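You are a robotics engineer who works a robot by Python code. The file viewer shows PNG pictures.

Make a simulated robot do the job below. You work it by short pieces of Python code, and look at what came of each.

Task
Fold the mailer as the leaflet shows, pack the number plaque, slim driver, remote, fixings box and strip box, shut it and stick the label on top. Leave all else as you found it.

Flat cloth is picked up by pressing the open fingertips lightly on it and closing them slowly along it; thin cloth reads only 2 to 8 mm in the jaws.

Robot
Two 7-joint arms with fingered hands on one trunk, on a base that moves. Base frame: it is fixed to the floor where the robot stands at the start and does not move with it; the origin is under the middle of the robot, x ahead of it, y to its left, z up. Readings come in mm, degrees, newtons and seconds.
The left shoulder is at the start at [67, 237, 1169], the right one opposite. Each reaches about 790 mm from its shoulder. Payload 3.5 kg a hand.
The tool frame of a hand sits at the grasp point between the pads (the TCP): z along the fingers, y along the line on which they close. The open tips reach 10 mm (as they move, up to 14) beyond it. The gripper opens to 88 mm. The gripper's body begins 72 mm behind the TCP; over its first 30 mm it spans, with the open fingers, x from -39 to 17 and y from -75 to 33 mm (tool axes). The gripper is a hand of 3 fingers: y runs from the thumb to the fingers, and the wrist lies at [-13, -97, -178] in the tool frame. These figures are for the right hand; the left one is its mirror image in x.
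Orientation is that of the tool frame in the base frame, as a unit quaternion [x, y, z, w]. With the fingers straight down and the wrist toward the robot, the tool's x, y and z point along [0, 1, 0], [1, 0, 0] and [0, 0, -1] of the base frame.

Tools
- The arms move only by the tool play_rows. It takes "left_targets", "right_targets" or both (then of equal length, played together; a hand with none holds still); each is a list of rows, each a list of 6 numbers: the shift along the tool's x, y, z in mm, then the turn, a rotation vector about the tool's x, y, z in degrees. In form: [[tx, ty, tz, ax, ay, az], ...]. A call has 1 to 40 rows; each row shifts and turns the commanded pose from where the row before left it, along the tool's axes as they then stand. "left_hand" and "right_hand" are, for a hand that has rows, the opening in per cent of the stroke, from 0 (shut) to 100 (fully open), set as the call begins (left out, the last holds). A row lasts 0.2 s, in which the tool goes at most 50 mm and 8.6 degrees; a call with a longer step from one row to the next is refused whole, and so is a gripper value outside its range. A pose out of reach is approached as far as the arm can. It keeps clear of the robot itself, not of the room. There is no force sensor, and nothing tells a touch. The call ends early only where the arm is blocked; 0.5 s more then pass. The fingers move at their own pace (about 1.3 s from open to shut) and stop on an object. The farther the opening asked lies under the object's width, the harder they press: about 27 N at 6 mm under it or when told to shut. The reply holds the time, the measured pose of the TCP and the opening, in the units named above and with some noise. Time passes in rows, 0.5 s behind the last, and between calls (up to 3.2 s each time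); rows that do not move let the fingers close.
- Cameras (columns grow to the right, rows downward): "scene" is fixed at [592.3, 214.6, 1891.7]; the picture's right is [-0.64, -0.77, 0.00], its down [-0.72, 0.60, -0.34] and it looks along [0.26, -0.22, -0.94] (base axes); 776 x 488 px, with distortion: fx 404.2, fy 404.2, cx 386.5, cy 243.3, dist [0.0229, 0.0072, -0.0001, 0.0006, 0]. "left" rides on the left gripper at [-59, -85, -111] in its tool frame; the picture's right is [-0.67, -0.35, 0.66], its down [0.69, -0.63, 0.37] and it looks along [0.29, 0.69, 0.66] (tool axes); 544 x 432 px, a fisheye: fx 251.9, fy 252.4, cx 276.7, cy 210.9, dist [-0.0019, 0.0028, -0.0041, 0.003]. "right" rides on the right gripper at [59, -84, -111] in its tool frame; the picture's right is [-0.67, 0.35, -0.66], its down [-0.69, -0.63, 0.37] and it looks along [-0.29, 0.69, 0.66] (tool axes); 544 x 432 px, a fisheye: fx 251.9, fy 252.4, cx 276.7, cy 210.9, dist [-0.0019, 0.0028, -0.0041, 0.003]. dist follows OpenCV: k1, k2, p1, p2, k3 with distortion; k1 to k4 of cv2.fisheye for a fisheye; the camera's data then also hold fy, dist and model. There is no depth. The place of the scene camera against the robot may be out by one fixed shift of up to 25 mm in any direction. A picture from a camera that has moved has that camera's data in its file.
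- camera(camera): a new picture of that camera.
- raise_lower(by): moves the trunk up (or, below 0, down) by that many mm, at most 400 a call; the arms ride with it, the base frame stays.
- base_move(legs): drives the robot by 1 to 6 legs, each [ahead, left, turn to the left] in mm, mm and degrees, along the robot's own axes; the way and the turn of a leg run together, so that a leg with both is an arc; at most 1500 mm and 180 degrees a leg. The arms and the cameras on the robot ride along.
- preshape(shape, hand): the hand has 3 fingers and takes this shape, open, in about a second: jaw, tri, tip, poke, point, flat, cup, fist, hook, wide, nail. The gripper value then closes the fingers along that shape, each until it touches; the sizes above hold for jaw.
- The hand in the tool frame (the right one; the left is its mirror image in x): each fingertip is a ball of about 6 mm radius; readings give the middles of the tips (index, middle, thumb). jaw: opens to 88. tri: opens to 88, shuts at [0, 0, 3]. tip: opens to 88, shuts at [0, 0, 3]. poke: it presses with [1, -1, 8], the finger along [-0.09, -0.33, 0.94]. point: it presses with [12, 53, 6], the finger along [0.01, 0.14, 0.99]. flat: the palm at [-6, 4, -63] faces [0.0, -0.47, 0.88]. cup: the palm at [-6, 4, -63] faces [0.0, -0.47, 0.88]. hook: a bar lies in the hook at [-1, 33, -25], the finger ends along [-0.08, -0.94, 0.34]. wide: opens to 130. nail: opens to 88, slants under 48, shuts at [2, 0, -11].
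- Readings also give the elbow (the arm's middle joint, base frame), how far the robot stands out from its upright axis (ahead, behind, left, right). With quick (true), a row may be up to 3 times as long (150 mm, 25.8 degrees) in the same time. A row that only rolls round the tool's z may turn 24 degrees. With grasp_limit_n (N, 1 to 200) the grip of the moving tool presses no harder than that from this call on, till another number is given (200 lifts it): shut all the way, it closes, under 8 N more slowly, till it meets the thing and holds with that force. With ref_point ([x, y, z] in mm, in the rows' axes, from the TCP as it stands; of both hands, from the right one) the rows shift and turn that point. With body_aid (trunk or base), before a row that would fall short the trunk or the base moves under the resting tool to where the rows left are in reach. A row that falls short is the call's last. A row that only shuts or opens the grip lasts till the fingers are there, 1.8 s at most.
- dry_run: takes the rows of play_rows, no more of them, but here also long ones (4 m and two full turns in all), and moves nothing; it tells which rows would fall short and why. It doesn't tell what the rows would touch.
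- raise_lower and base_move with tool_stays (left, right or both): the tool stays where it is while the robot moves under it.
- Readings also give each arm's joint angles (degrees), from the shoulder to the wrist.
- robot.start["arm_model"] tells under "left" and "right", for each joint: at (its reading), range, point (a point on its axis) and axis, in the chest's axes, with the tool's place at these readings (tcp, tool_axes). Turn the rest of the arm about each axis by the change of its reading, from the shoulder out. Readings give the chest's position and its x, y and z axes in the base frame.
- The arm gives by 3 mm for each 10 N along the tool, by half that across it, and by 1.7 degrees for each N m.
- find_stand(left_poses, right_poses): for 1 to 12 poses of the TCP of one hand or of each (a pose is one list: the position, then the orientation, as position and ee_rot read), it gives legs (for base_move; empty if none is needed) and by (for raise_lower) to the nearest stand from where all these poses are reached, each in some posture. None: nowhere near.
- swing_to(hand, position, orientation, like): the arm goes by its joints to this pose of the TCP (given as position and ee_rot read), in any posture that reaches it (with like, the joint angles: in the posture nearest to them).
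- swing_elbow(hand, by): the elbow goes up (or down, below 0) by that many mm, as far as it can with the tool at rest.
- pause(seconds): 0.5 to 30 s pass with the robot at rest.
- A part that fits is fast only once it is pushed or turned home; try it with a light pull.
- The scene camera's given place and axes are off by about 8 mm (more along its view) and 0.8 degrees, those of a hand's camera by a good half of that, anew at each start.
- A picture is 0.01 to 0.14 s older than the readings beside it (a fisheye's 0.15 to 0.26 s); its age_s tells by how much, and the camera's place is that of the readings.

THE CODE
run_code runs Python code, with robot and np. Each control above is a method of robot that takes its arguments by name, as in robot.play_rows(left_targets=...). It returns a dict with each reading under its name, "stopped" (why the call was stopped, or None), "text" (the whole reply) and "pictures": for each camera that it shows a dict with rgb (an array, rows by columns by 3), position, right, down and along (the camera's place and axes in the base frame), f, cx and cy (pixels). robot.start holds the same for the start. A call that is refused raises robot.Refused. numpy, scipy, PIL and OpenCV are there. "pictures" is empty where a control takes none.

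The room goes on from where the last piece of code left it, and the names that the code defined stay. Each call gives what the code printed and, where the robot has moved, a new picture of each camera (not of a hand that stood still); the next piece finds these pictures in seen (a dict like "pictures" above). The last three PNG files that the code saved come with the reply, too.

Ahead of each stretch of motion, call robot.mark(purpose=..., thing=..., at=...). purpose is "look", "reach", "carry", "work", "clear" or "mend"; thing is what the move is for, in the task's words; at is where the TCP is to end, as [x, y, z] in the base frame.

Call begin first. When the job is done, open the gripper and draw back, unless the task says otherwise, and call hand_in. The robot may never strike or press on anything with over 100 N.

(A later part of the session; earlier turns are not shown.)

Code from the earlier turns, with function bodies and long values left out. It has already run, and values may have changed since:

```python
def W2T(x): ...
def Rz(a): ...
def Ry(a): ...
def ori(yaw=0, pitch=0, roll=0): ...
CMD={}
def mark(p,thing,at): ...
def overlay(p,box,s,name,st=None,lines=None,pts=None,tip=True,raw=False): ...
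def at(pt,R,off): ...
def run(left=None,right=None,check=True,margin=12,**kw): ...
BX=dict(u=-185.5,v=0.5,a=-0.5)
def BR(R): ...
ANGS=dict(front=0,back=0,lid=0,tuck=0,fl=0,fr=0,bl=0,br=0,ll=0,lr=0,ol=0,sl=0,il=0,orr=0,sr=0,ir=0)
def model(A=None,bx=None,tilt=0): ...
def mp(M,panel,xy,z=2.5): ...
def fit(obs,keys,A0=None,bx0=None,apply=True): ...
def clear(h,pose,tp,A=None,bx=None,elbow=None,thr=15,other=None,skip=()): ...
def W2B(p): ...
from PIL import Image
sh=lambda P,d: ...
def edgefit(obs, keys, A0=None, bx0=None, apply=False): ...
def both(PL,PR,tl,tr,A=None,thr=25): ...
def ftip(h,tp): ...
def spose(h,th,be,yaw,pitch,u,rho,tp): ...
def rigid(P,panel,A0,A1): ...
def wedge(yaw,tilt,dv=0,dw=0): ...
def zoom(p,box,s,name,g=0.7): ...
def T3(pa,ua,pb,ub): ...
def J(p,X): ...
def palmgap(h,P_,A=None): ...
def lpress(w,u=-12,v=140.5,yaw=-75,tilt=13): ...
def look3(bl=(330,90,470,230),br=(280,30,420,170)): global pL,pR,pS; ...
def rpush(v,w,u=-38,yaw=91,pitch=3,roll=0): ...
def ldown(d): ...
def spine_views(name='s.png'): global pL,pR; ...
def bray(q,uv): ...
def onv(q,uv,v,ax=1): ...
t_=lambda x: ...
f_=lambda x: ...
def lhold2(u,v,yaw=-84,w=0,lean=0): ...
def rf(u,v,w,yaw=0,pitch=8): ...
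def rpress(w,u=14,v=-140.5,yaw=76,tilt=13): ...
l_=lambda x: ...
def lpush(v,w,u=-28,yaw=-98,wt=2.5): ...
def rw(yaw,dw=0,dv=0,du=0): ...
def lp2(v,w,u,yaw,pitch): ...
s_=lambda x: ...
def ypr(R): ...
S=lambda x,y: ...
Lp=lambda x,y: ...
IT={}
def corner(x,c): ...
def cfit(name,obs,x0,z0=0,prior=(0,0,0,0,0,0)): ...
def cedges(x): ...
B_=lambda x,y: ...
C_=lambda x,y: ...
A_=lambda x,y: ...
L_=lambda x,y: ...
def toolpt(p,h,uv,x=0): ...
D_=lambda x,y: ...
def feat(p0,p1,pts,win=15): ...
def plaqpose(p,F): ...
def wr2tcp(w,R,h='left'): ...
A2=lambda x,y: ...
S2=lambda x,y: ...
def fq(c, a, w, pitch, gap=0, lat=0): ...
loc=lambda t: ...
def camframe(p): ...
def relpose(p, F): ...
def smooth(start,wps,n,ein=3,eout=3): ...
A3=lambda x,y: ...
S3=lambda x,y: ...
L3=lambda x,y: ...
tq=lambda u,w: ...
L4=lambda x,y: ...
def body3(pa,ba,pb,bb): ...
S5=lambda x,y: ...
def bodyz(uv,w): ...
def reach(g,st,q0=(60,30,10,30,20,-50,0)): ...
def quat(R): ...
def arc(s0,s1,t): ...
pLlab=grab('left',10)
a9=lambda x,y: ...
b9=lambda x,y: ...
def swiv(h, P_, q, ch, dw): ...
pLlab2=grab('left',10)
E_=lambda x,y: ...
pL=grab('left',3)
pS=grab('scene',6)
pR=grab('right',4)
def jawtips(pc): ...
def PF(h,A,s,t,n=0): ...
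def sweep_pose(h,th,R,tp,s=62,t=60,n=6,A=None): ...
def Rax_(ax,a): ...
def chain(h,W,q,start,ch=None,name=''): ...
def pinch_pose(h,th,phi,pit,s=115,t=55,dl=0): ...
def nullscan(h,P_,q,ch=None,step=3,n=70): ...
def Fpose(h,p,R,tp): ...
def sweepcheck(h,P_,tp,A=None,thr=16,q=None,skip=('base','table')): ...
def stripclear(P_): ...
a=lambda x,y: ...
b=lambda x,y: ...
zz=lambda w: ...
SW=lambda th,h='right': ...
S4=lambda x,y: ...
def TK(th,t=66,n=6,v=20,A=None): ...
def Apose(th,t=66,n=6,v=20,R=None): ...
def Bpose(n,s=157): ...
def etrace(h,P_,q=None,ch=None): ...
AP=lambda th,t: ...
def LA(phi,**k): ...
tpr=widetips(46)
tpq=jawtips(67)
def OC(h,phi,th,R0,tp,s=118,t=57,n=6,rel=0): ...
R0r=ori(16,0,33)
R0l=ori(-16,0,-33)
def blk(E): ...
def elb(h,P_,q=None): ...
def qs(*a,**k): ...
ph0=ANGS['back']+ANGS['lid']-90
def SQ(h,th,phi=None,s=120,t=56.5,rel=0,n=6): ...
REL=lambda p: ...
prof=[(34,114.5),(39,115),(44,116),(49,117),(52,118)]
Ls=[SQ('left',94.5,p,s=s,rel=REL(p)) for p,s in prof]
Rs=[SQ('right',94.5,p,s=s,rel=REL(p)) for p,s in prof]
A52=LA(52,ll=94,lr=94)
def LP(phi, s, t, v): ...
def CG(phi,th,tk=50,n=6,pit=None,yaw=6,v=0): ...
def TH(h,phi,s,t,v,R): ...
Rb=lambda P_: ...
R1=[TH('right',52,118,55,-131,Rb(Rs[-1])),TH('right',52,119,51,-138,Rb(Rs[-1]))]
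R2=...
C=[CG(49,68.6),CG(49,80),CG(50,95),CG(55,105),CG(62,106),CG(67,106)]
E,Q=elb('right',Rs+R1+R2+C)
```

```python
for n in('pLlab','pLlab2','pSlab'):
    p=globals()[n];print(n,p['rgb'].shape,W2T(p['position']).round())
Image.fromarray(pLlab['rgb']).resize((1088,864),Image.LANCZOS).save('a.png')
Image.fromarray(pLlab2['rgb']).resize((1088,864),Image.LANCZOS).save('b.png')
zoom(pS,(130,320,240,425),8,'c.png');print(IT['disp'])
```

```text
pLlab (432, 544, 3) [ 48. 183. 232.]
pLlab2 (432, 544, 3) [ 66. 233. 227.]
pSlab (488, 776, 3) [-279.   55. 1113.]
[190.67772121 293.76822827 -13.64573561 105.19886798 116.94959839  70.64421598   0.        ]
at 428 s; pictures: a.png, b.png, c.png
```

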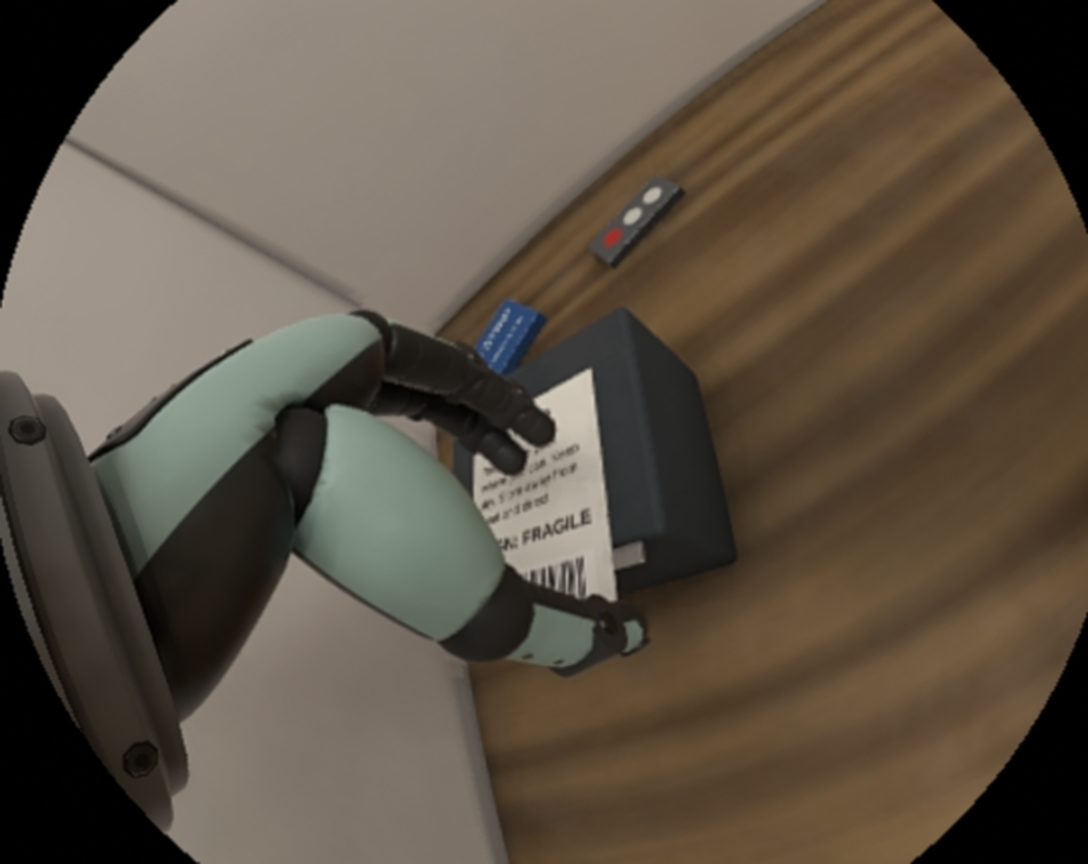

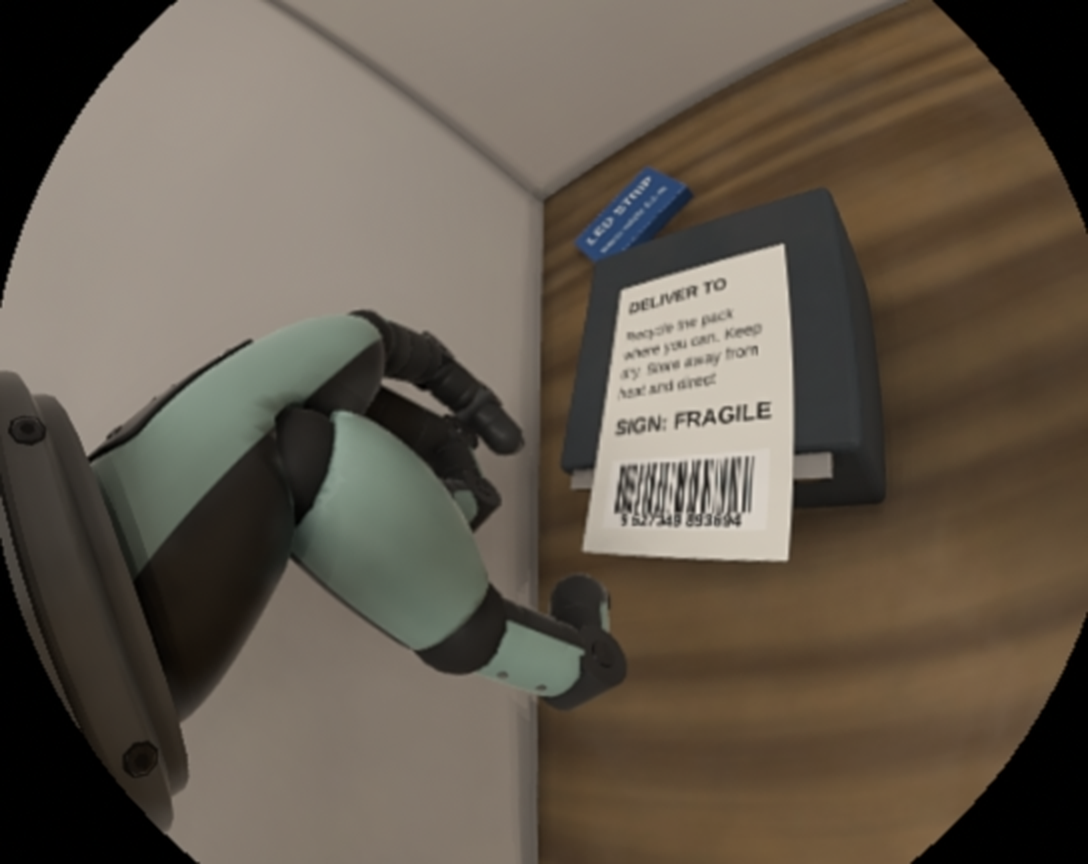

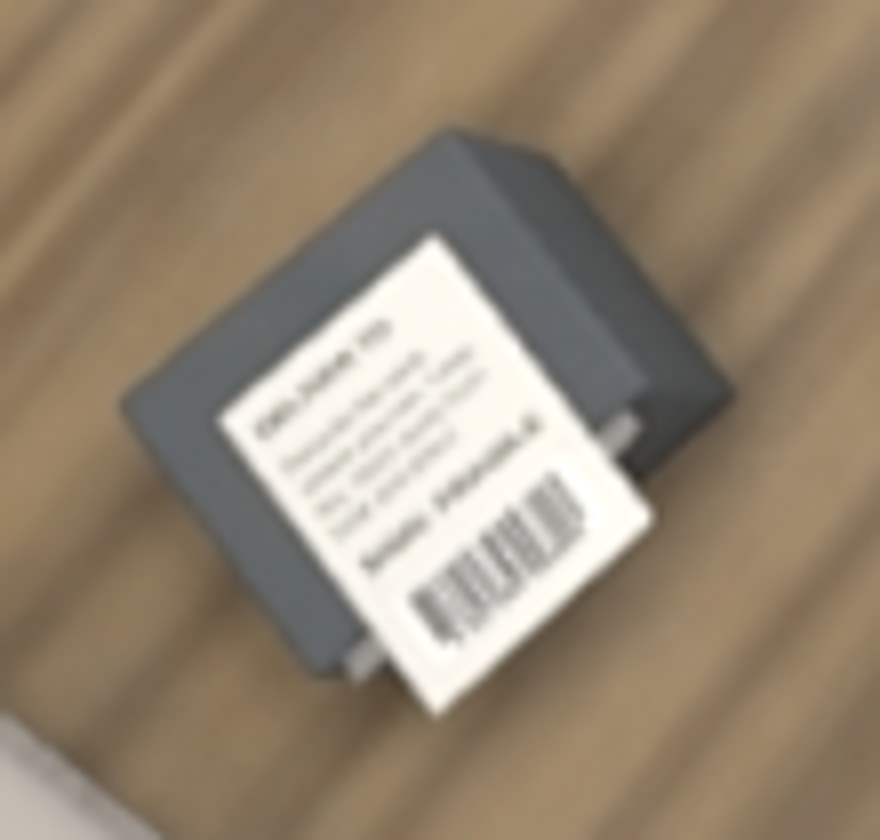

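```python
for yaw in(6,14,22):
    R2=qs(R1[-1],[TH('right',50,116,22,-146,Ry(-24)@ori(18,0,28)),TH('right',50,125,-18,-138,Ry(-10)@ori(yaw+8,0,18)),TH('right',50,170,-22,-75,ori(yaw+4,6,6)),TH('right',50,205,8,-25,ori(yaw,11,0)),CG(49,68.6,n=20,yaw=yaw,v=-6)],13,ein=0,eout=2)
    C=[CG(a_,b_,yaw=yaw,v=-6) for a_,b_ in((49,68.6),(49,80),(50,95),(55,105),(62,106),(67,106))]+[Fpose('right',[-35,8,99],ori(yaw,-5),tpr)]
    E,Q=elb('right',Rs+R1+R2+C);print(yaw,blk(E).round().astype(int).tolist(),E[-2].round(),Q[-2].round(),'q4',Q[:,3].max().round(),'q2',Q[:,1].round().astype(int).tolist())
sweepcheck('right',R2,tpr,LA(50,ll=90,lr=90),thr=10);print();sweepcheck('right',R2,tpr,LA(45,ll=90,lr=90),thr=3);
```

```text
6 [37, 39, 39, 37, 35, 30, 25, 29, 30, 37, 47, 62, 83, 110, 131, 139, 147, 152, 147, 143, 135, 128, 118, 95, 73, 63, 141] [-374. -353.  186.] [ 13.  16. -66. 117. -17. -94.  97.] q4 130.0 q2 [16, 16, 16, 17, 17, 19, 20, 18, 18, 16, 15, 14, 10, 6, 2, 0, -1, -2, -1, -1, 1, 2, 5, 10, 14, 16, -1]
14 [37, 39, 39, 37, 35, 30, 25, 29, 29, 29, 37, 52, 69, 91, 109, 117, 126, 131, 126, 123, 115, 109, 100, 79, 58, 48, 114] [-365. -375.  194.] [ 15.  21. -66. 119. -15. -86.  92.] q4 131.0 q2 [16, 16, 16, 17, 17, 19, 20, 18, 18, 19, 19, 19, 16, 12, 9, 6, 4, 3, 4, 4, 6, 8, 10, 15, 19, 21, 6]
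22 [37, 39, 39, 37, 35, 30, 25, 29, 28, 22, 28, 45, 59, 77, 94, 101, 108, 115, 110, 107, 101, 96, 88, 69, 47, 36, 96] [-366. -392.  199.] [ 15.  24. -65. 120. -14. -75.  84.] q4 132.0 q2 [16, 16, 16, 17, 17, 19, 20, 18, 18, 20, 22, 24, 22, 19, 16, 13, 10, 8, 8, 9, 11, 12, 14, 19, 22, 24, 11]
   right 12 [-63.   7. 206.] {'index/tuck': 10}

   right 7 [  1. -58. 222.] {'thumb/lid': 1, 'thumb/tuck': 1}
   right 11 [-59.   3. 212.] {'index/tuck': 3}
   right 12 [-63.   7. 206.] {'index/lid': -5, 'middle/lid': -1, 'index/tuck': -5, 'middle/tuck': -1}
at 428 s; pictures: none, as the robot has not moved
```

```python
mark('work','mailer lid',Rs[-1][0])
run(left=Ls,right=Rs,quiet=True)
R1=[TH('right',52,118,55.5,-131,Rb(Rs[-1])),TH('right',52,118,51,-139,Rb(Rs[-1])),TH('right',51,117,36,-145,Ry(-29)@ori(17,0,30)),TH('right',50,116,22,-147,Ry(-24)@ori(18,0,28))]
L1=[TH('left',52,118,55.5,131,Rb(Ls[-1])),TH('left',52,118,51,139,Rb(Ls[-1])),TH('left',52,117,42,155,Ry(3)@Rb(Ls[-1])),TH('left',52,116,38,170,Ry(5)@Rb(Ls[-1]))]
mark('clear','mailer lid',R1[-1][0])
run(left=L1,right=R1)
look3()
```

```text
left clear {'block': 660, 'wall': 107, 'table': 216, 'lim': 24} e 0.000 end q [-10.  14. -10. 117.  67. -45. -13.] elbow [-485.  255.  183.] wrist [-206.  195.  219.]
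right clear {'block': 35, 'wall': 670, 'table': 228, 'lim': 21} e 0.000 end q [-12.  17. -15. 120.  55. -38.  -4.] elbow [-498. -379.  188.] wrist [-224. -298.  218.]
dry 5 rows ok
left clear {'block': 665, 'wall': 74, 'table': 242, 'lim': 26} e 0.001 end q [ -5.  21.  -5. 116.  74. -52.  -4.] elbow [-459.  290.  191.] wrist [-181.  239.  241.]
right clear {'block': 22, 'wall': 676, 'table': 225, 'lim': 21} e 0.001 end q [ -2.  18.  -9. 122.  55. -63.  19.] elbow [-442. -387.  186.] wrist [-180. -310.  276.]
dry 4 rows ok
t 432.6 stopped None base [-466.2  -56.7    0.1] chest z 1254.7
left [-58.9 104.7 150.6]  err [-0.1  0.5 -0.1] rot [ 0.5  0.5 -0.3] w 57.3 jaw elbow [-457.  294.  196.] q [ -5.  22.  -5. 117.  73. -53.  -3.]
    tips [[-5.2, 36.0, 3.1], [8.6, 36.7, 3.5], [-0.9, -35.5, 1.5]] -> [[-31.3, 87.6, 167.1], [-23.6, 98.1, 162.3], [-88.1, 114.5, 132.7]]
right [ -56.7 -193.9  164.4]  err [-0.   0.6  0.9] rot [-0.2  0.2  0.2] w 58.5 wide elbow [-442. -390.  188.] q [ -2.  19. -10. 123.  55. -63.  19.]
    tips [[4.6, 34.4, 3.3], [-9.2, 35.2, 3.0], [0.3, -36.4, 2.4]] -> [[-27.5, -178.9, 176.1], [-21.2, -190.6, 172.3], [-88.3, -202.7, 148.4]]
left [[28.6, 145.8, 167.1], [35.9, 156.6, 162.3], [-29.1, 170.5, 132.7]]
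right [[42.7, -120.3, 176.1], [49.4, -131.8, 172.3], [-17.1, -146.5, 148.4]]
at 433 s; pictures: scene, right, left, s.png, l.png, r.png
```

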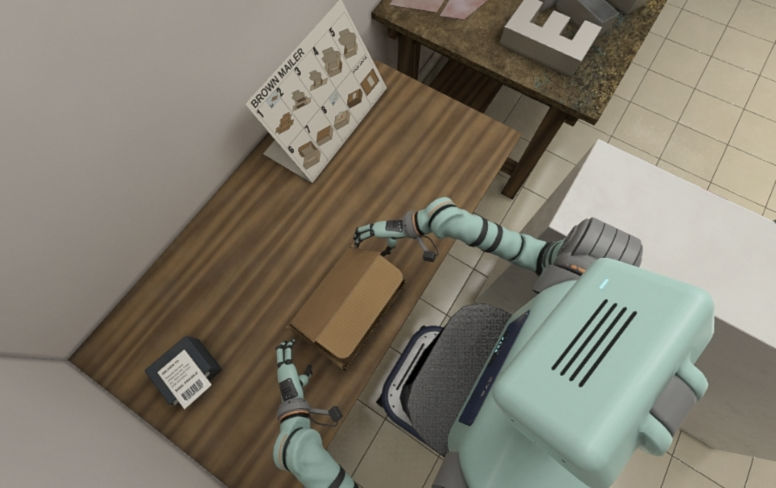

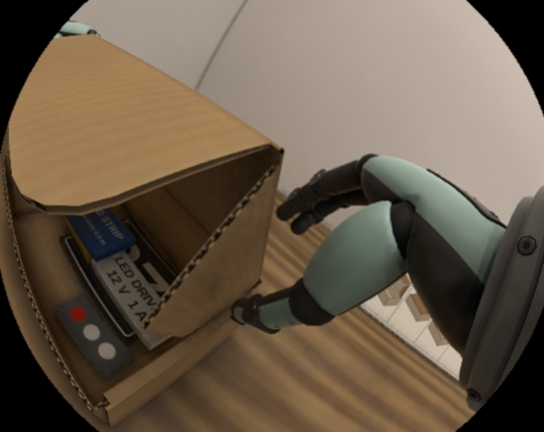

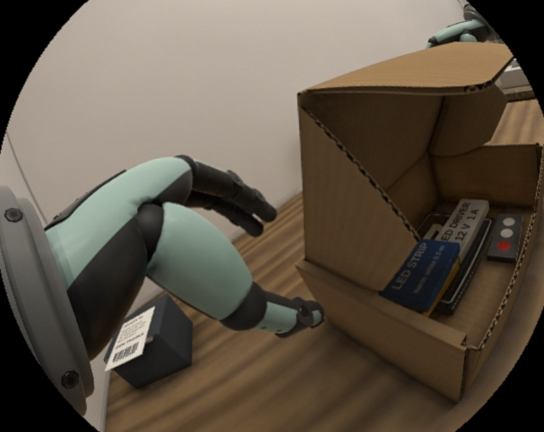

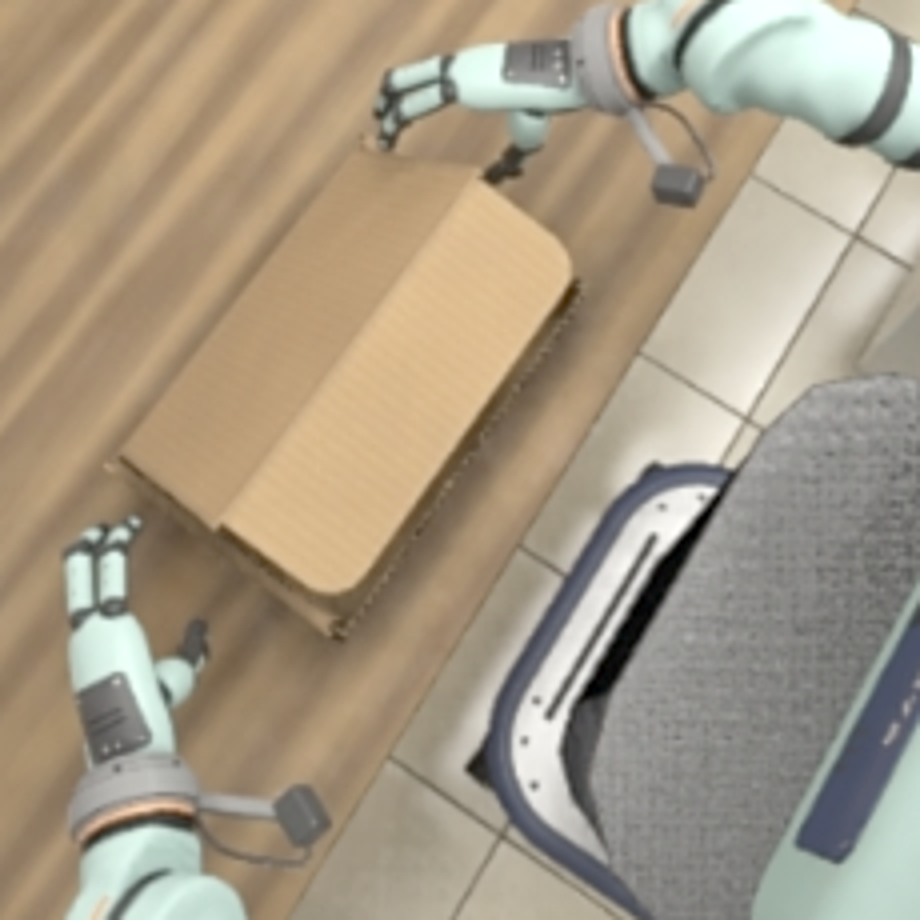

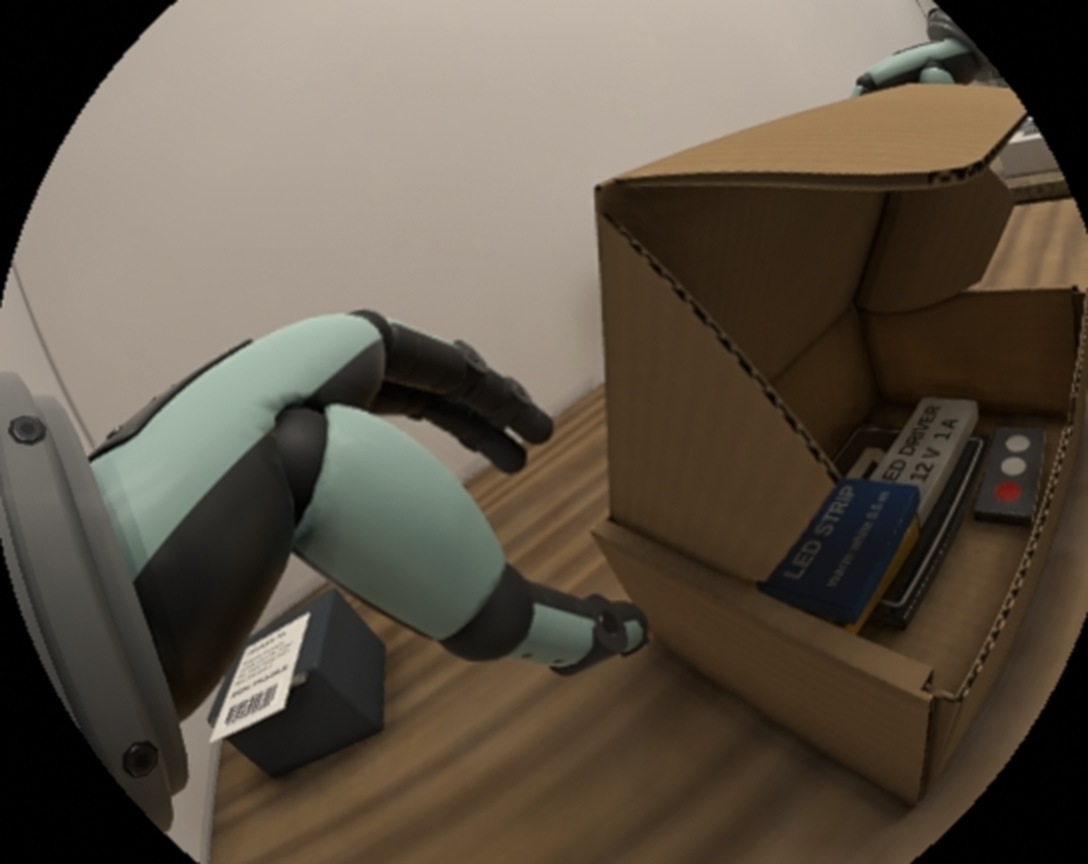

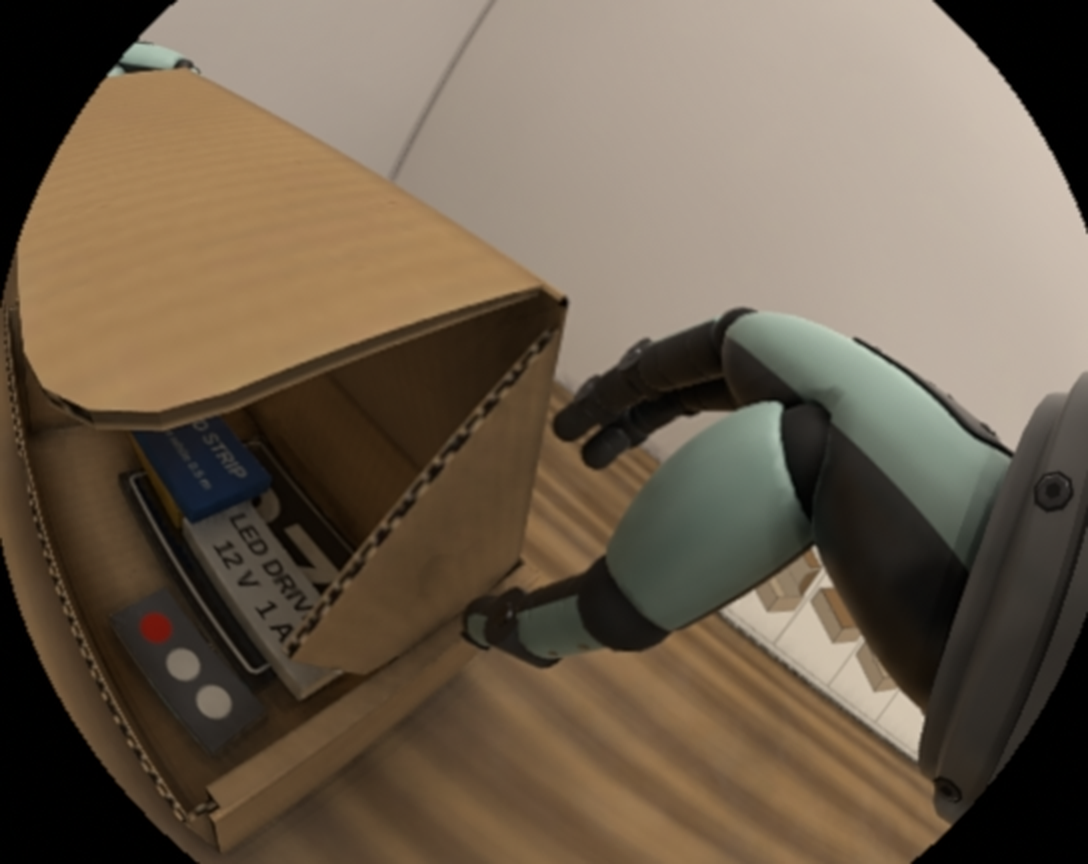

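```python
ANGS.update(LA(42,ll=90,lr=90))
obs=[(pS,'lid',(343.5,-122),S4(479,176)),(pS,'lid',(343.5,122),S4(217,529)),(pS,'lid',(174.5,122),S4(121,458)),(pR,'lid',(343.5,-122),Lp(561,304)),(pR,'lr',(310,-200.5),Lp(290,655)),(pL,'lid',(343.5,122),Lp(603,191)),(pL,'ll',(310,200.5),Lp(841,479)),(pL,'lid',(174.5,-122),Lp(856,307)),(pL,'lid',(174.5,122),Lp(612,520)),(pL,'lr',(310,-200.5),Lp(1014,203)),(pL,'lr',(250,-200.5),Lp(980,283)),(pS,'front',(-174,129.5),S4(340,637)),(pS,'front',(-174,-129.5),S4(581,287))]
fit(obs,['back','lid','lr','ll','front'])
eo=[(pS,'tuck',((423.5,-98),(423.5,98)),[S4(360,580),S4(460,435),S4(562,290)],0),(pL,'tuck',((423.5,-98),(423.5,98)),[Lp(990,162),Lp(1024,120)],1.2),(pR,'tuck',((423.5,-98),(423.5,98)),[Lp(25,345),Lp(18,280)],0)]
edgefit(eo,['tuck'],apply=True)
M=model()
overlay(pL,(0,0,544,432),2,'l.png',lines=[M[k] for k in('lid','lr','ll','tuck','front','orr','ol')])
overlay(pR,(0,0,544,432),2,'r.png',lines=[M[k] for k in('lid','lr','ll','tuck','front','orr','ol')])
overlay(pS,(270,230,420,380),6.5,'s.png',lines=[M[k] for k in('lid','tuck','front')])
```

```text
{'back': 91.1, 'lid': 37.5, 'lr': 85.8, 'll': 89.0, 'front': 85.1} res [-0.2 -0.6 -0.5  0.9 -0.5 -0.6 -3.7 -3.6  0.8 -1.7 -0.4  1.5  1.7  0.9 -3.3 -0.1 -0.8  0.1  1.9 -2.   0.5 -1.5  0.  -0.3 -0.1  0.4]
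{'tuck': 66.9} res [ 0.4  0.6  0.5 -0.3  0.1 -0.7 -0.9]
at 433 s; pictures: l.png, r.png, s.png
```

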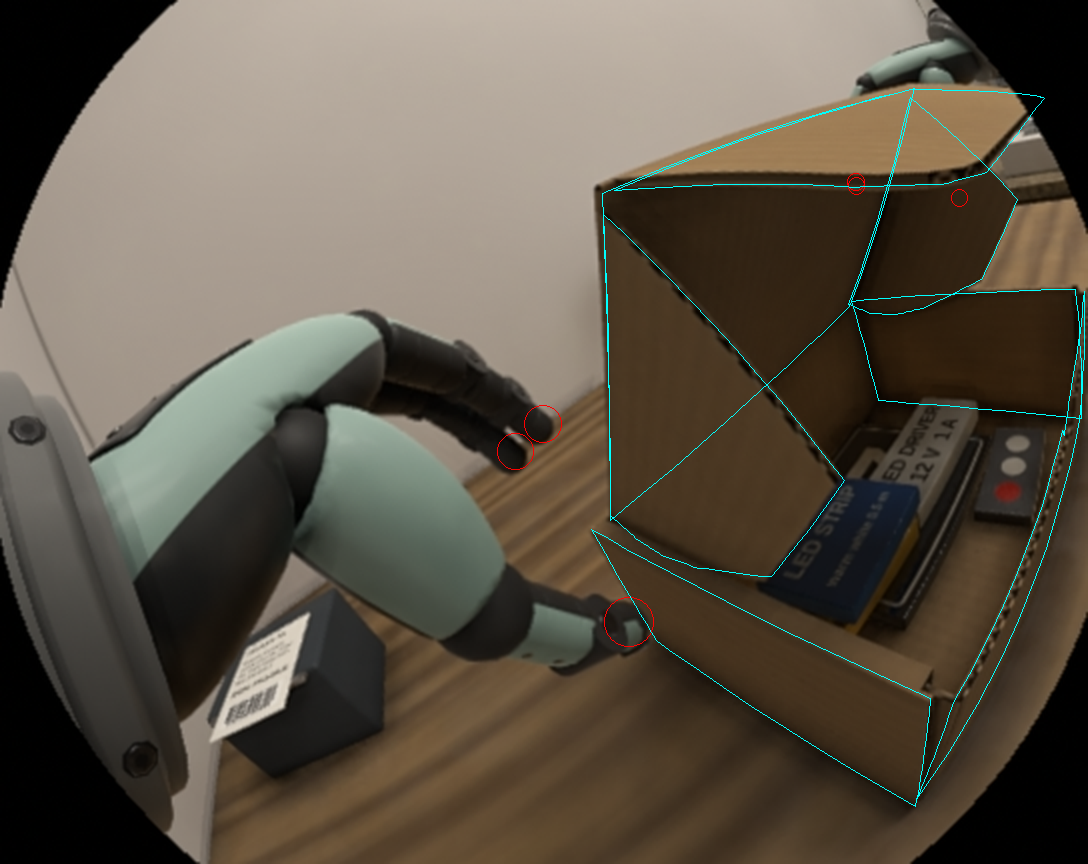

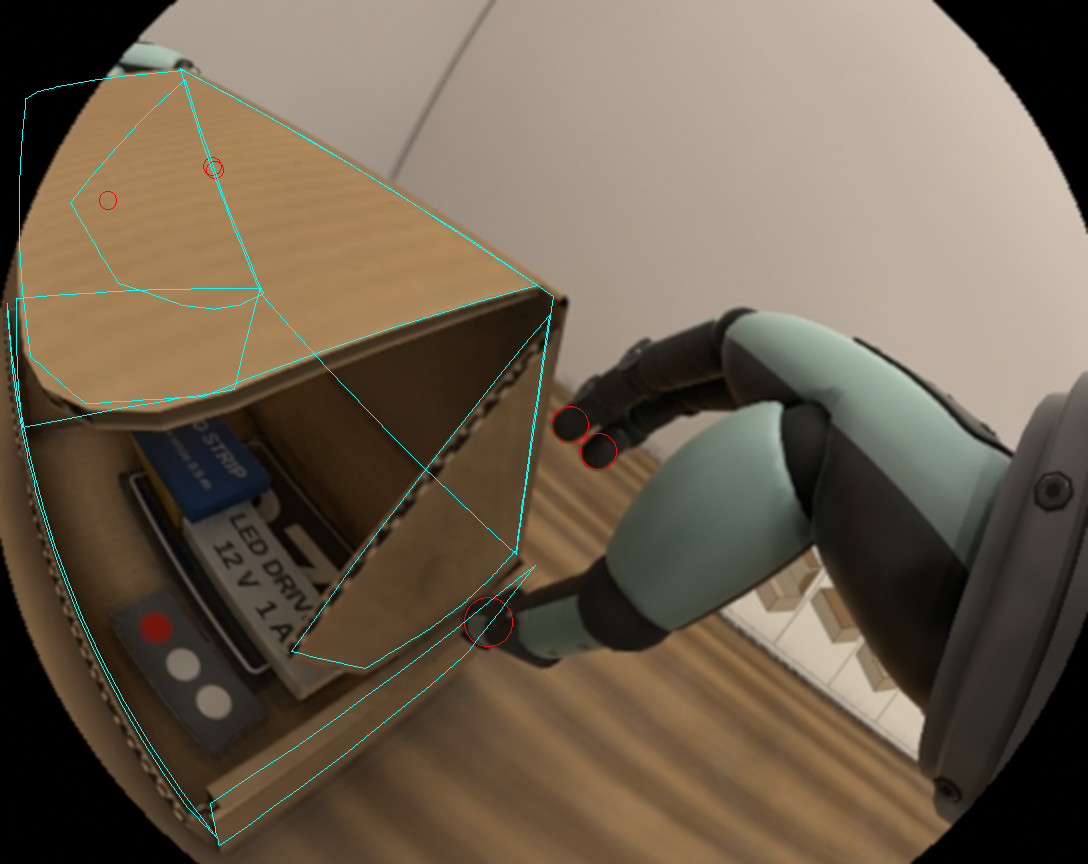

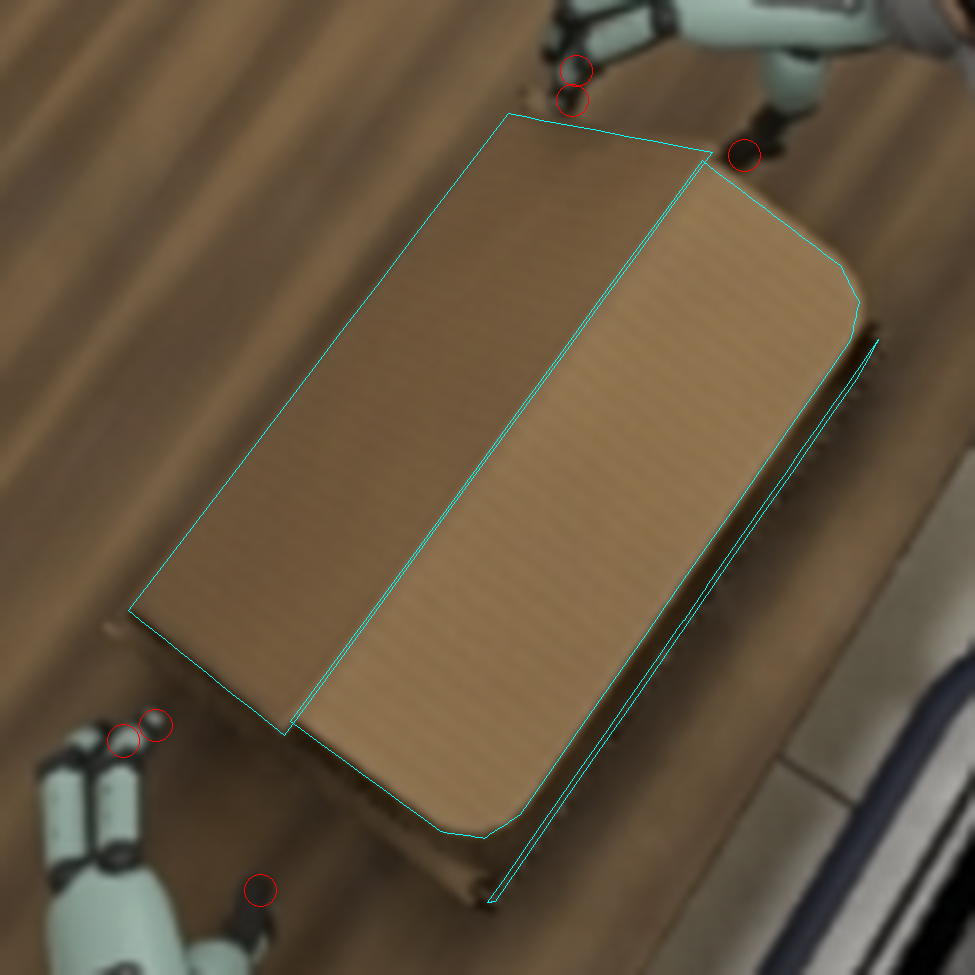

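```python
ANGS.update(lr=88);p1=ANGS['back']+ANGS['lid']-90
yaw=14;CGy=lambda a_,b_,**k:CG(a_,b_,yaw=yaw,v=-6,**k)
R2=smooth(CMD['right'],[TH('right',p1,105,10,-148,Ry(-15)@ori(20,0,24)),TH('right',p1,120,-19,-136,Ry(-4)@ori(20,0,15)),TH('right',p1,168,-24,-78,ori(17,0,5)),TH('right',p1,204,4,-28,ori(yaw,1,0)),CGy(p1,67,n=19),CGy(p1,67,n=9)],14,ein=1,eout=2)
sweepcheck('right',R2,tpr,thr=9)
prof=[(p1,70),(39.5,77),(41.5,85),(45,93),(49,100),(53,105),(57,107),(60,107)]
C=[CGy(*x) for x in prof]
for p_,(a_,b_) in zip(C,prof): print(round(a_),b_,W2B(p_[0]).round(),clear('right',p_,tpr,LA(a_,tuck=b_),thr=16),W2B(mp(model(LA(a_,tuck=b_)),'tuck',(423.5,0),z=0)).round())
print(W2B(mp(model(),'front',(-174,50))))
E,Q=elb('right',R2+C);print(blk(E).round(),Q[:,3].max(),Q[:,1].min());both([CMD['left']],R2+C,tpq,tpr)
```

```text
max step 26 mm 5.4 deg
   right 12 [-39.   3. 229.] {'index/lid': 9, 'index/tuck': 9}
   right 13 [-37.   3. 222.] {'index/lid': 6, 'middle/lid': 9, 'thumb/tuck': 4}
39 70 [-35.   3. 216.] {'index/lid': 3, 'middle/lid': 6, 'index/tuck': 12, 'middle/tuck': 15, 'thumb/tuck': 1} [-97.  -0. 198.]
40 77 [-36.   3. 208.] {'index/lid': 1, 'middle/lid': 3, 'index/tuck': 14, 'thumb/tuck': 1} [-95.   0. 186.]
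42 85 [-37.   3. 198.] {'index/lid': -1, 'middle/lid': 1, 'thumb/tuck': 1} [-92.  -0. 170.]
45 93 [-39.   3. 184.] {'index/lid': -2, 'middle/lid': 0, 'thumb/tuck': 1} [-89.  -0. 151.]
49 100 [-41.   2. 171.] {'index/lid': -2, 'middle/lid': 0, 'thumb/tuck': 1} [-85.   0. 133.]
53 105 [-43.   2. 160.] {'index/lid': -2, 'middle/lid': 0, 'thumb/tuck': 1} [-81.   0. 118.]
57 107 [-46.   2. 150.] {'index/lid': -1, 'middle/lid': 1, 'thumb/tuck': 1} [-80.   0. 105.]
60 107 [-49.   2. 143.] {'index/lid': -1, 'middle/lid': 1, 'thumb/tuck': 1} [-81.  -0.  96.]
[-93.00639616  50.          88.7634907 ]
[ 25.  28.  43.  68.  86. 105. 127. 144. 156. 168. 176. 173. 166. 160. 157. 149. 138. 123. 111. 102.  94.  89.] 124.8397376752008 1.4117225441960288
hands (123, 17, 'index', 'index')
at 433 s; pictures: none, as the robot has not moved
```

```python
mark('reach','mailer tuck',R2[-1][0])
run(right=R2,quiet=True)
C=[CGy(*x) for x in [(p1,70),(39.5,77),(41.5,85),(45,93),(49,100),(53,104),(56,106),(58,106.5)]]
mark('work','mailer tuck',C[-1][0])
run(right=C)
look3()
```

```text
right clear {'block': 25, 'wall': 458, 'table': 157, 'lim': 18} e 0.001 end q [  29.    5.  -42.  124.   50. -139.   92.] elbow [-290. -288.  213.] wrist [-199.  -86.  397.]
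dry 14 rows ok
right clear {'block': 129, 'wall': 459, 'table': 183, 'lim': 19} e 0.000 end q [  36.   26.  -75.  123.   17. -108.  112.] elbow [-259. -383.  249.] wrist [-261.  -97.  279.]
dry 8 rows ok
t 438.5 stopped None base [-466.2  -56.7    0.1] chest z 1254.5
left [-59.5 105.7 150.8]  err [-0.7  1.4  0.1] rot [ 0.2  0.9 -0.3] w 57.3 jaw elbow [-456.  296.  195.] q [ -5.  22.  -5. 117.  74. -53.  -2.]
    tips [[-5.2, 36.0, 3.1], [8.6, 36.7, 3.5], [-0.9, -35.5, 1.5]] -> [[-31.7, 88.6, 167.2], [-24.1, 99.0, 162.3], [-88.7, 115.3, 133.0]]
right [-116.4  -54.8  148.7]  err [-3.7 -1.5  0.6] rot [-0.2  0.3  0.4] w 59.7 wide elbow [-255. -386.  246.] q [  37.   26.  -76.  125.   18. -110.  112.]
    tips [[4.7, 36.1, 3.6], [-9.2, 35.2, 3.0], [-0.4, -37.3, 2.8]] -> [[-83.1, -42.8, 158.0], [-81.2, -56.6, 158.3], [-149.5, -62.4, 132.9]]
left [[28.2, 146.8, 167.2], [35.4, 157.5, 162.3], [-29.8, 171.3, 133.0]]
right [[-18.2, 13.5, 158.0], [-15.7, -0.2, 158.3], [-83.7, -8.6, 132.9]]
at 438 s; pictures: scene, right, s.png, l.png, r.png
```

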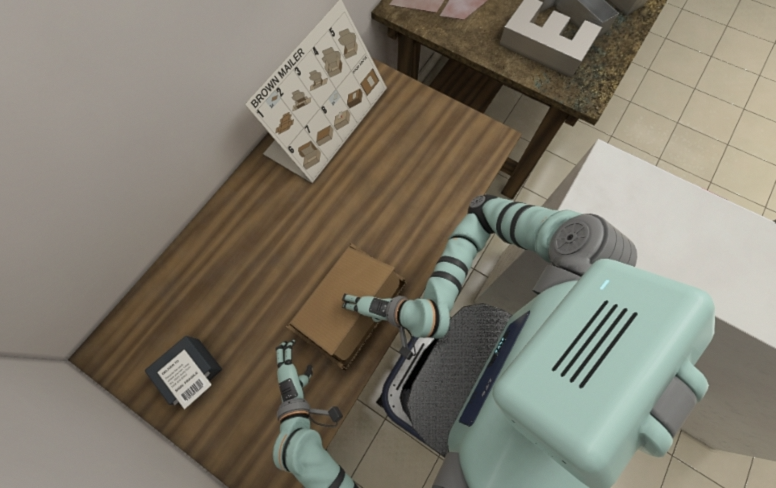

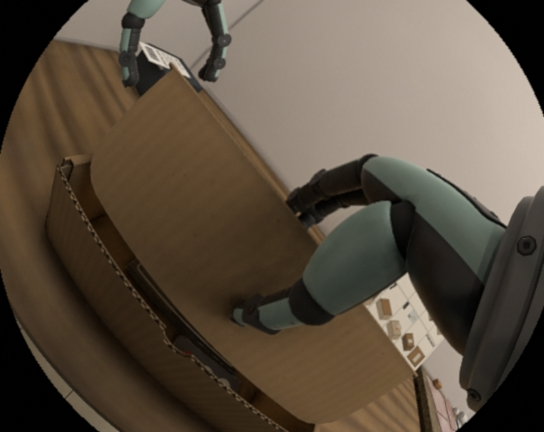

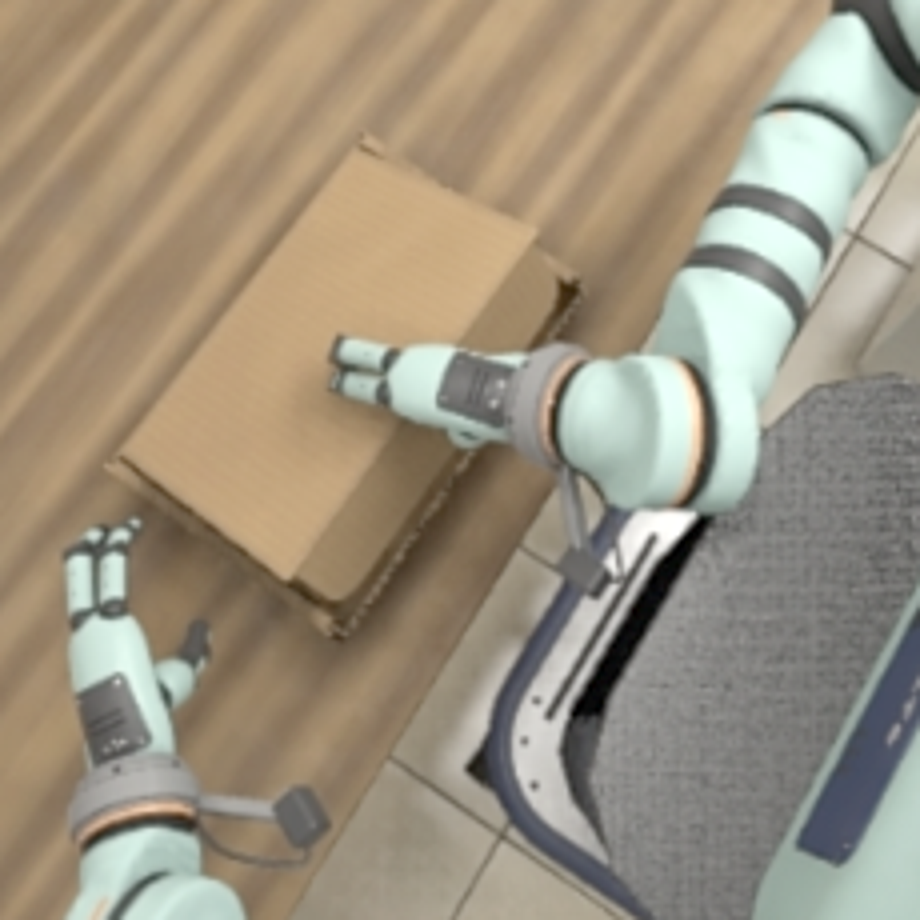

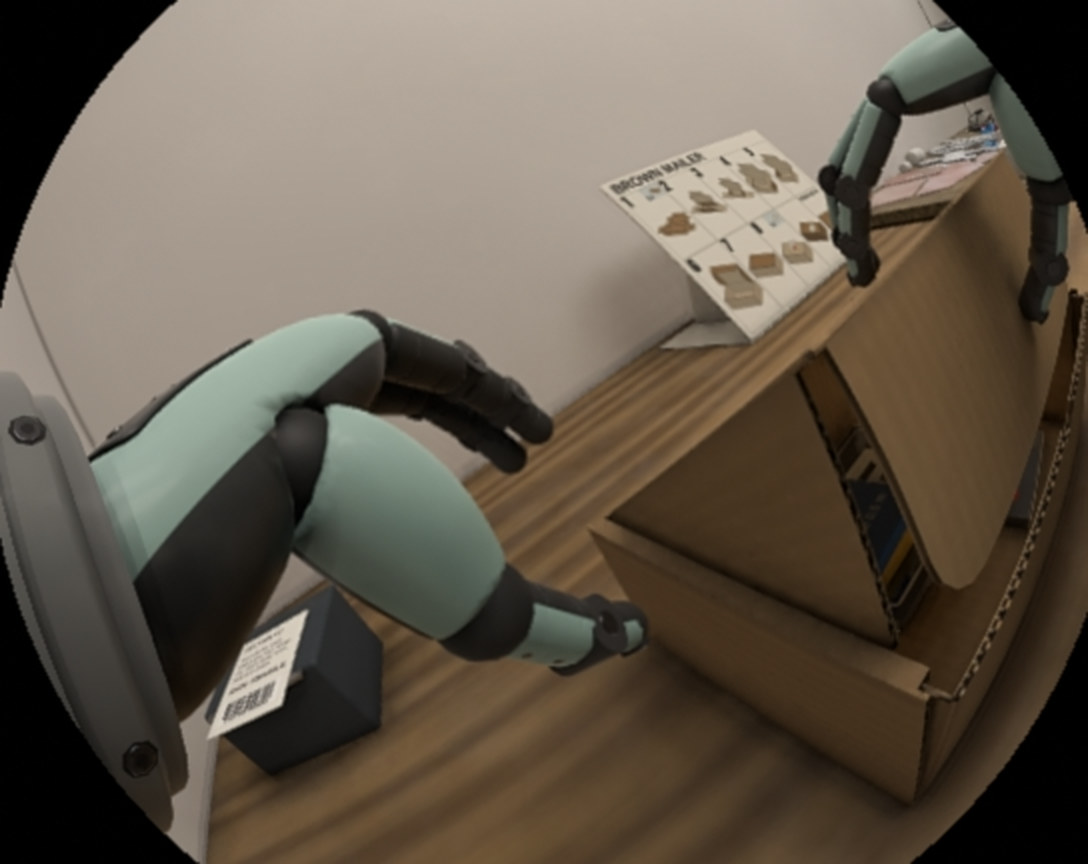

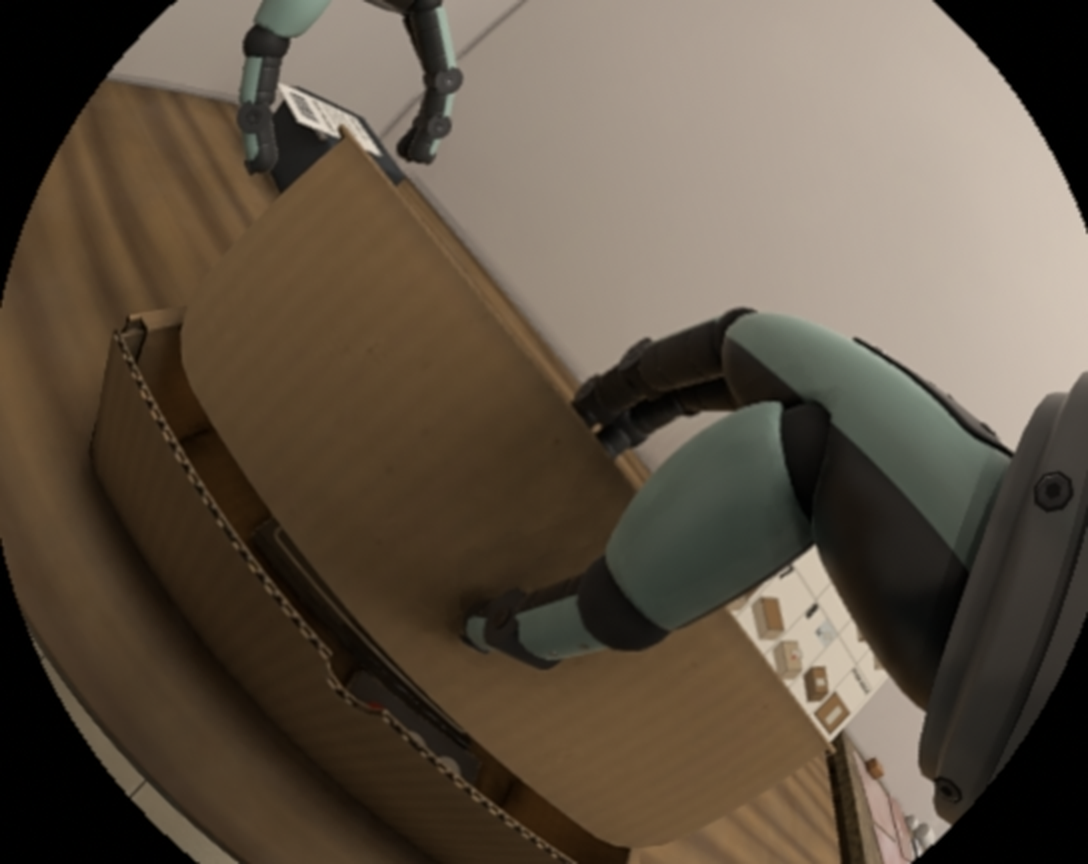

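```python
obs=[(pS,'lid',(343.5,-122),S4(539,229)),(pS,'lid',(343.5,122),S4(288,584)),(pS,'lid',(174.5,122),S4(122,458)),(pL,'lid',(343.5,122),Lp(812,354)),(pL,'ll',(310,200.5),Lp(895,645)),(pL,'lid',(174.5,122),Lp(608,519)),(pR,'lid',(343.5,122),Lp(343,129))]
fit(obs,['back','lid','ll'],A0=LA(58))
edgefit([(pR,'tuck',((423.5,-98),(423.5,98)),[Lp(215,425),Lp(330,590),Lp(470,738),Lp(580,828)],0),(pL,'tuck',((423.5,-98),(423.5,98)),[Lp(990,555),Lp(1025,460),Lp(1040,400)],0)],['tuck'],A0={'tuck':105},apply=True)
print(W2B(mp(model(),'tuck',(423.5,0),z=0)))
offF=(np.array(tpr[0])+tpr[1])/2
C=[CGy(61,106.5),CGy(64,106.5),CGy(66.5,106)]
F0=C[-1][0]+C[-1][1]@offF;M=model(LA(66.5));loc=np.linalg.inv(M['Tlid'])@np.r_[F0,1];print(loc)
def FP(phi,pit,dn=0,ds=0): return at(mp(model(LA(phi)),'lid',(loc[0]+ds,loc[1]),z=loc[2]+dn),BR(ori(yaw,pit)),offF)
C+=[FP(a_,b_,0,ds) for a_,b_,ds in((69,23,.5),(72,16,1),(76,10,1.5),(80,5,2),(84,1,2.5),(87.5,-2,3),(90,-3,3),(91.5,-3,3))]
for p_,a_ in zip(C,(61,64,66.5,69,72,76,80,84,87.5,90,91.5)): print(a_,W2B(p_[0]).round(),clear('right',p_,tpr,LA(a_,tuck=106 if a_<67 else 97-(a_-69)*.45),thr=16))
E,Q=elb('right',C);print(blk(E).round(),Q[-1].round())
```

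```text
{'back': 91.9, 'lid': 56.2, 'll': 89.9} res [-1.3  0.7 -0.9 -0.6 -0.4 -0.4 -3.8  2.2  3.9  0.8 -0.   2.4 -0.2 -2.9]
{'tuck': 103.3} res [-0.7 -2.5 -3.2 -3.2  1.4  2.4  3.7]
[-86.7554849    0.         103.52642264]
[294.61725151   7.22466332  -4.81423529   1.        ]
61 [-51.   2. 141.] {'index/lid': -1, 'middle/lid': 1, 'thumb/tuck': 1}
64 [-54.   1. 134.] {'index/lid': -1, 'middle/lid': 1, 'thumb/tuck': 1}
66.5 [-56.   1. 128.] {'thumb/front': 14, 'index/lid': -1, 'middle/lid': 0, 'thumb/tuck': 1}
69 [-60.   1. 127.] {'thumb/front': 15, 'index/lid': -1, 'middle/lid': 0, 'thumb/tuck': 1}
72 [-64.   1. 126.] {'index/lid': -1, 'middle/lid': 0, 'thumb/lid': 15, 'thumb/tuck': 7}
76 [-68.   1. 122.] {'index/lid': -1, 'middle/lid': 0, 'thumb/lid': 13, 'thumb/tuck': 12}
80 [-71.   0. 117.] {'index/lid': 0, 'middle/lid': 0, 'thumb/lid': 15, 'thumb/tuck': 15}
84 [-73.   1. 111.] {'index/lid': 0, 'middle/lid': 0, 'thumb/lid': 16}
87.5 [-74.   1. 105.] {'thumb/front': 15, 'index/lid': 0, 'middle/lid': 0}
90 [-74.   1. 101.] {'thumb/front': 13, 'index/lid': 0, 'middle/lid': 0}
91.5 [-75.   1.  97.] {'thumb/front': 11, 'index/lid': 0, 'middle/lid': 0}
[127. 123. 119. 120. 121. 123. 126. 128. 130. 131. 130.] [  35.   22.  -67.  116.   43. -111.  105.]
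at 438 s; pictures: none, as the robot has not moved
```

```python
C0=[CGy(60.5,107.5),CGy(63.5,107.5),CGy(66.5,107)]
mark('work','mailer lid',C0[-1][0])
run(right=C0,check=False)
look3()
```

```text
t 439.6 stopped None base [-466.2  -56.6    0.1] chest z 1254.5
left [-59.1 105.6 151. ]  err [-0.2  1.3  0.3] rot [ 0.2  1.  -0.4] w 57.3 jaw elbow [-456.  296.  195.] q [ -5.  22.  -5. 117.  74. -53.  -2.]
    tips [[-5.2, 36.0, 3.1], [8.6, 36.7, 3.5], [-0.9, -35.5, 1.5]] -> [[-31.3, 88.6, 167.4], [-23.6, 99.0, 162.5], [-88.3, 115.3, 133.3]]
right [-123.6  -55.2  128.7]  err [-2.9 -1.6  0.7] rot [-0.4  0.  -0.1] w 59.2 wide elbow [-268. -391.  242.] q [  35.   27.  -84.  121.    1. -106.  118.]
    tips [[4.7, 36.1, 3.6], [-9.2, 35.2, 3.0], [0.9, -36.4, 2.1]] -> [[-92.0, -43.8, 143.2], [-90.3, -57.6, 143.4], [-153.8, -60.6, 109.0]]
left [[28.6, 146.8, 167.4], [35.9, 157.5, 162.5], [-29.4, 171.3, 133.3]]
right [[-27.0, 12.2, 143.2], [-24.7, -1.6, 143.4], [-88.1, -7.0, 109.0]]
at 440 s; pictures: scene, right, s.png, l.png, r.png
```

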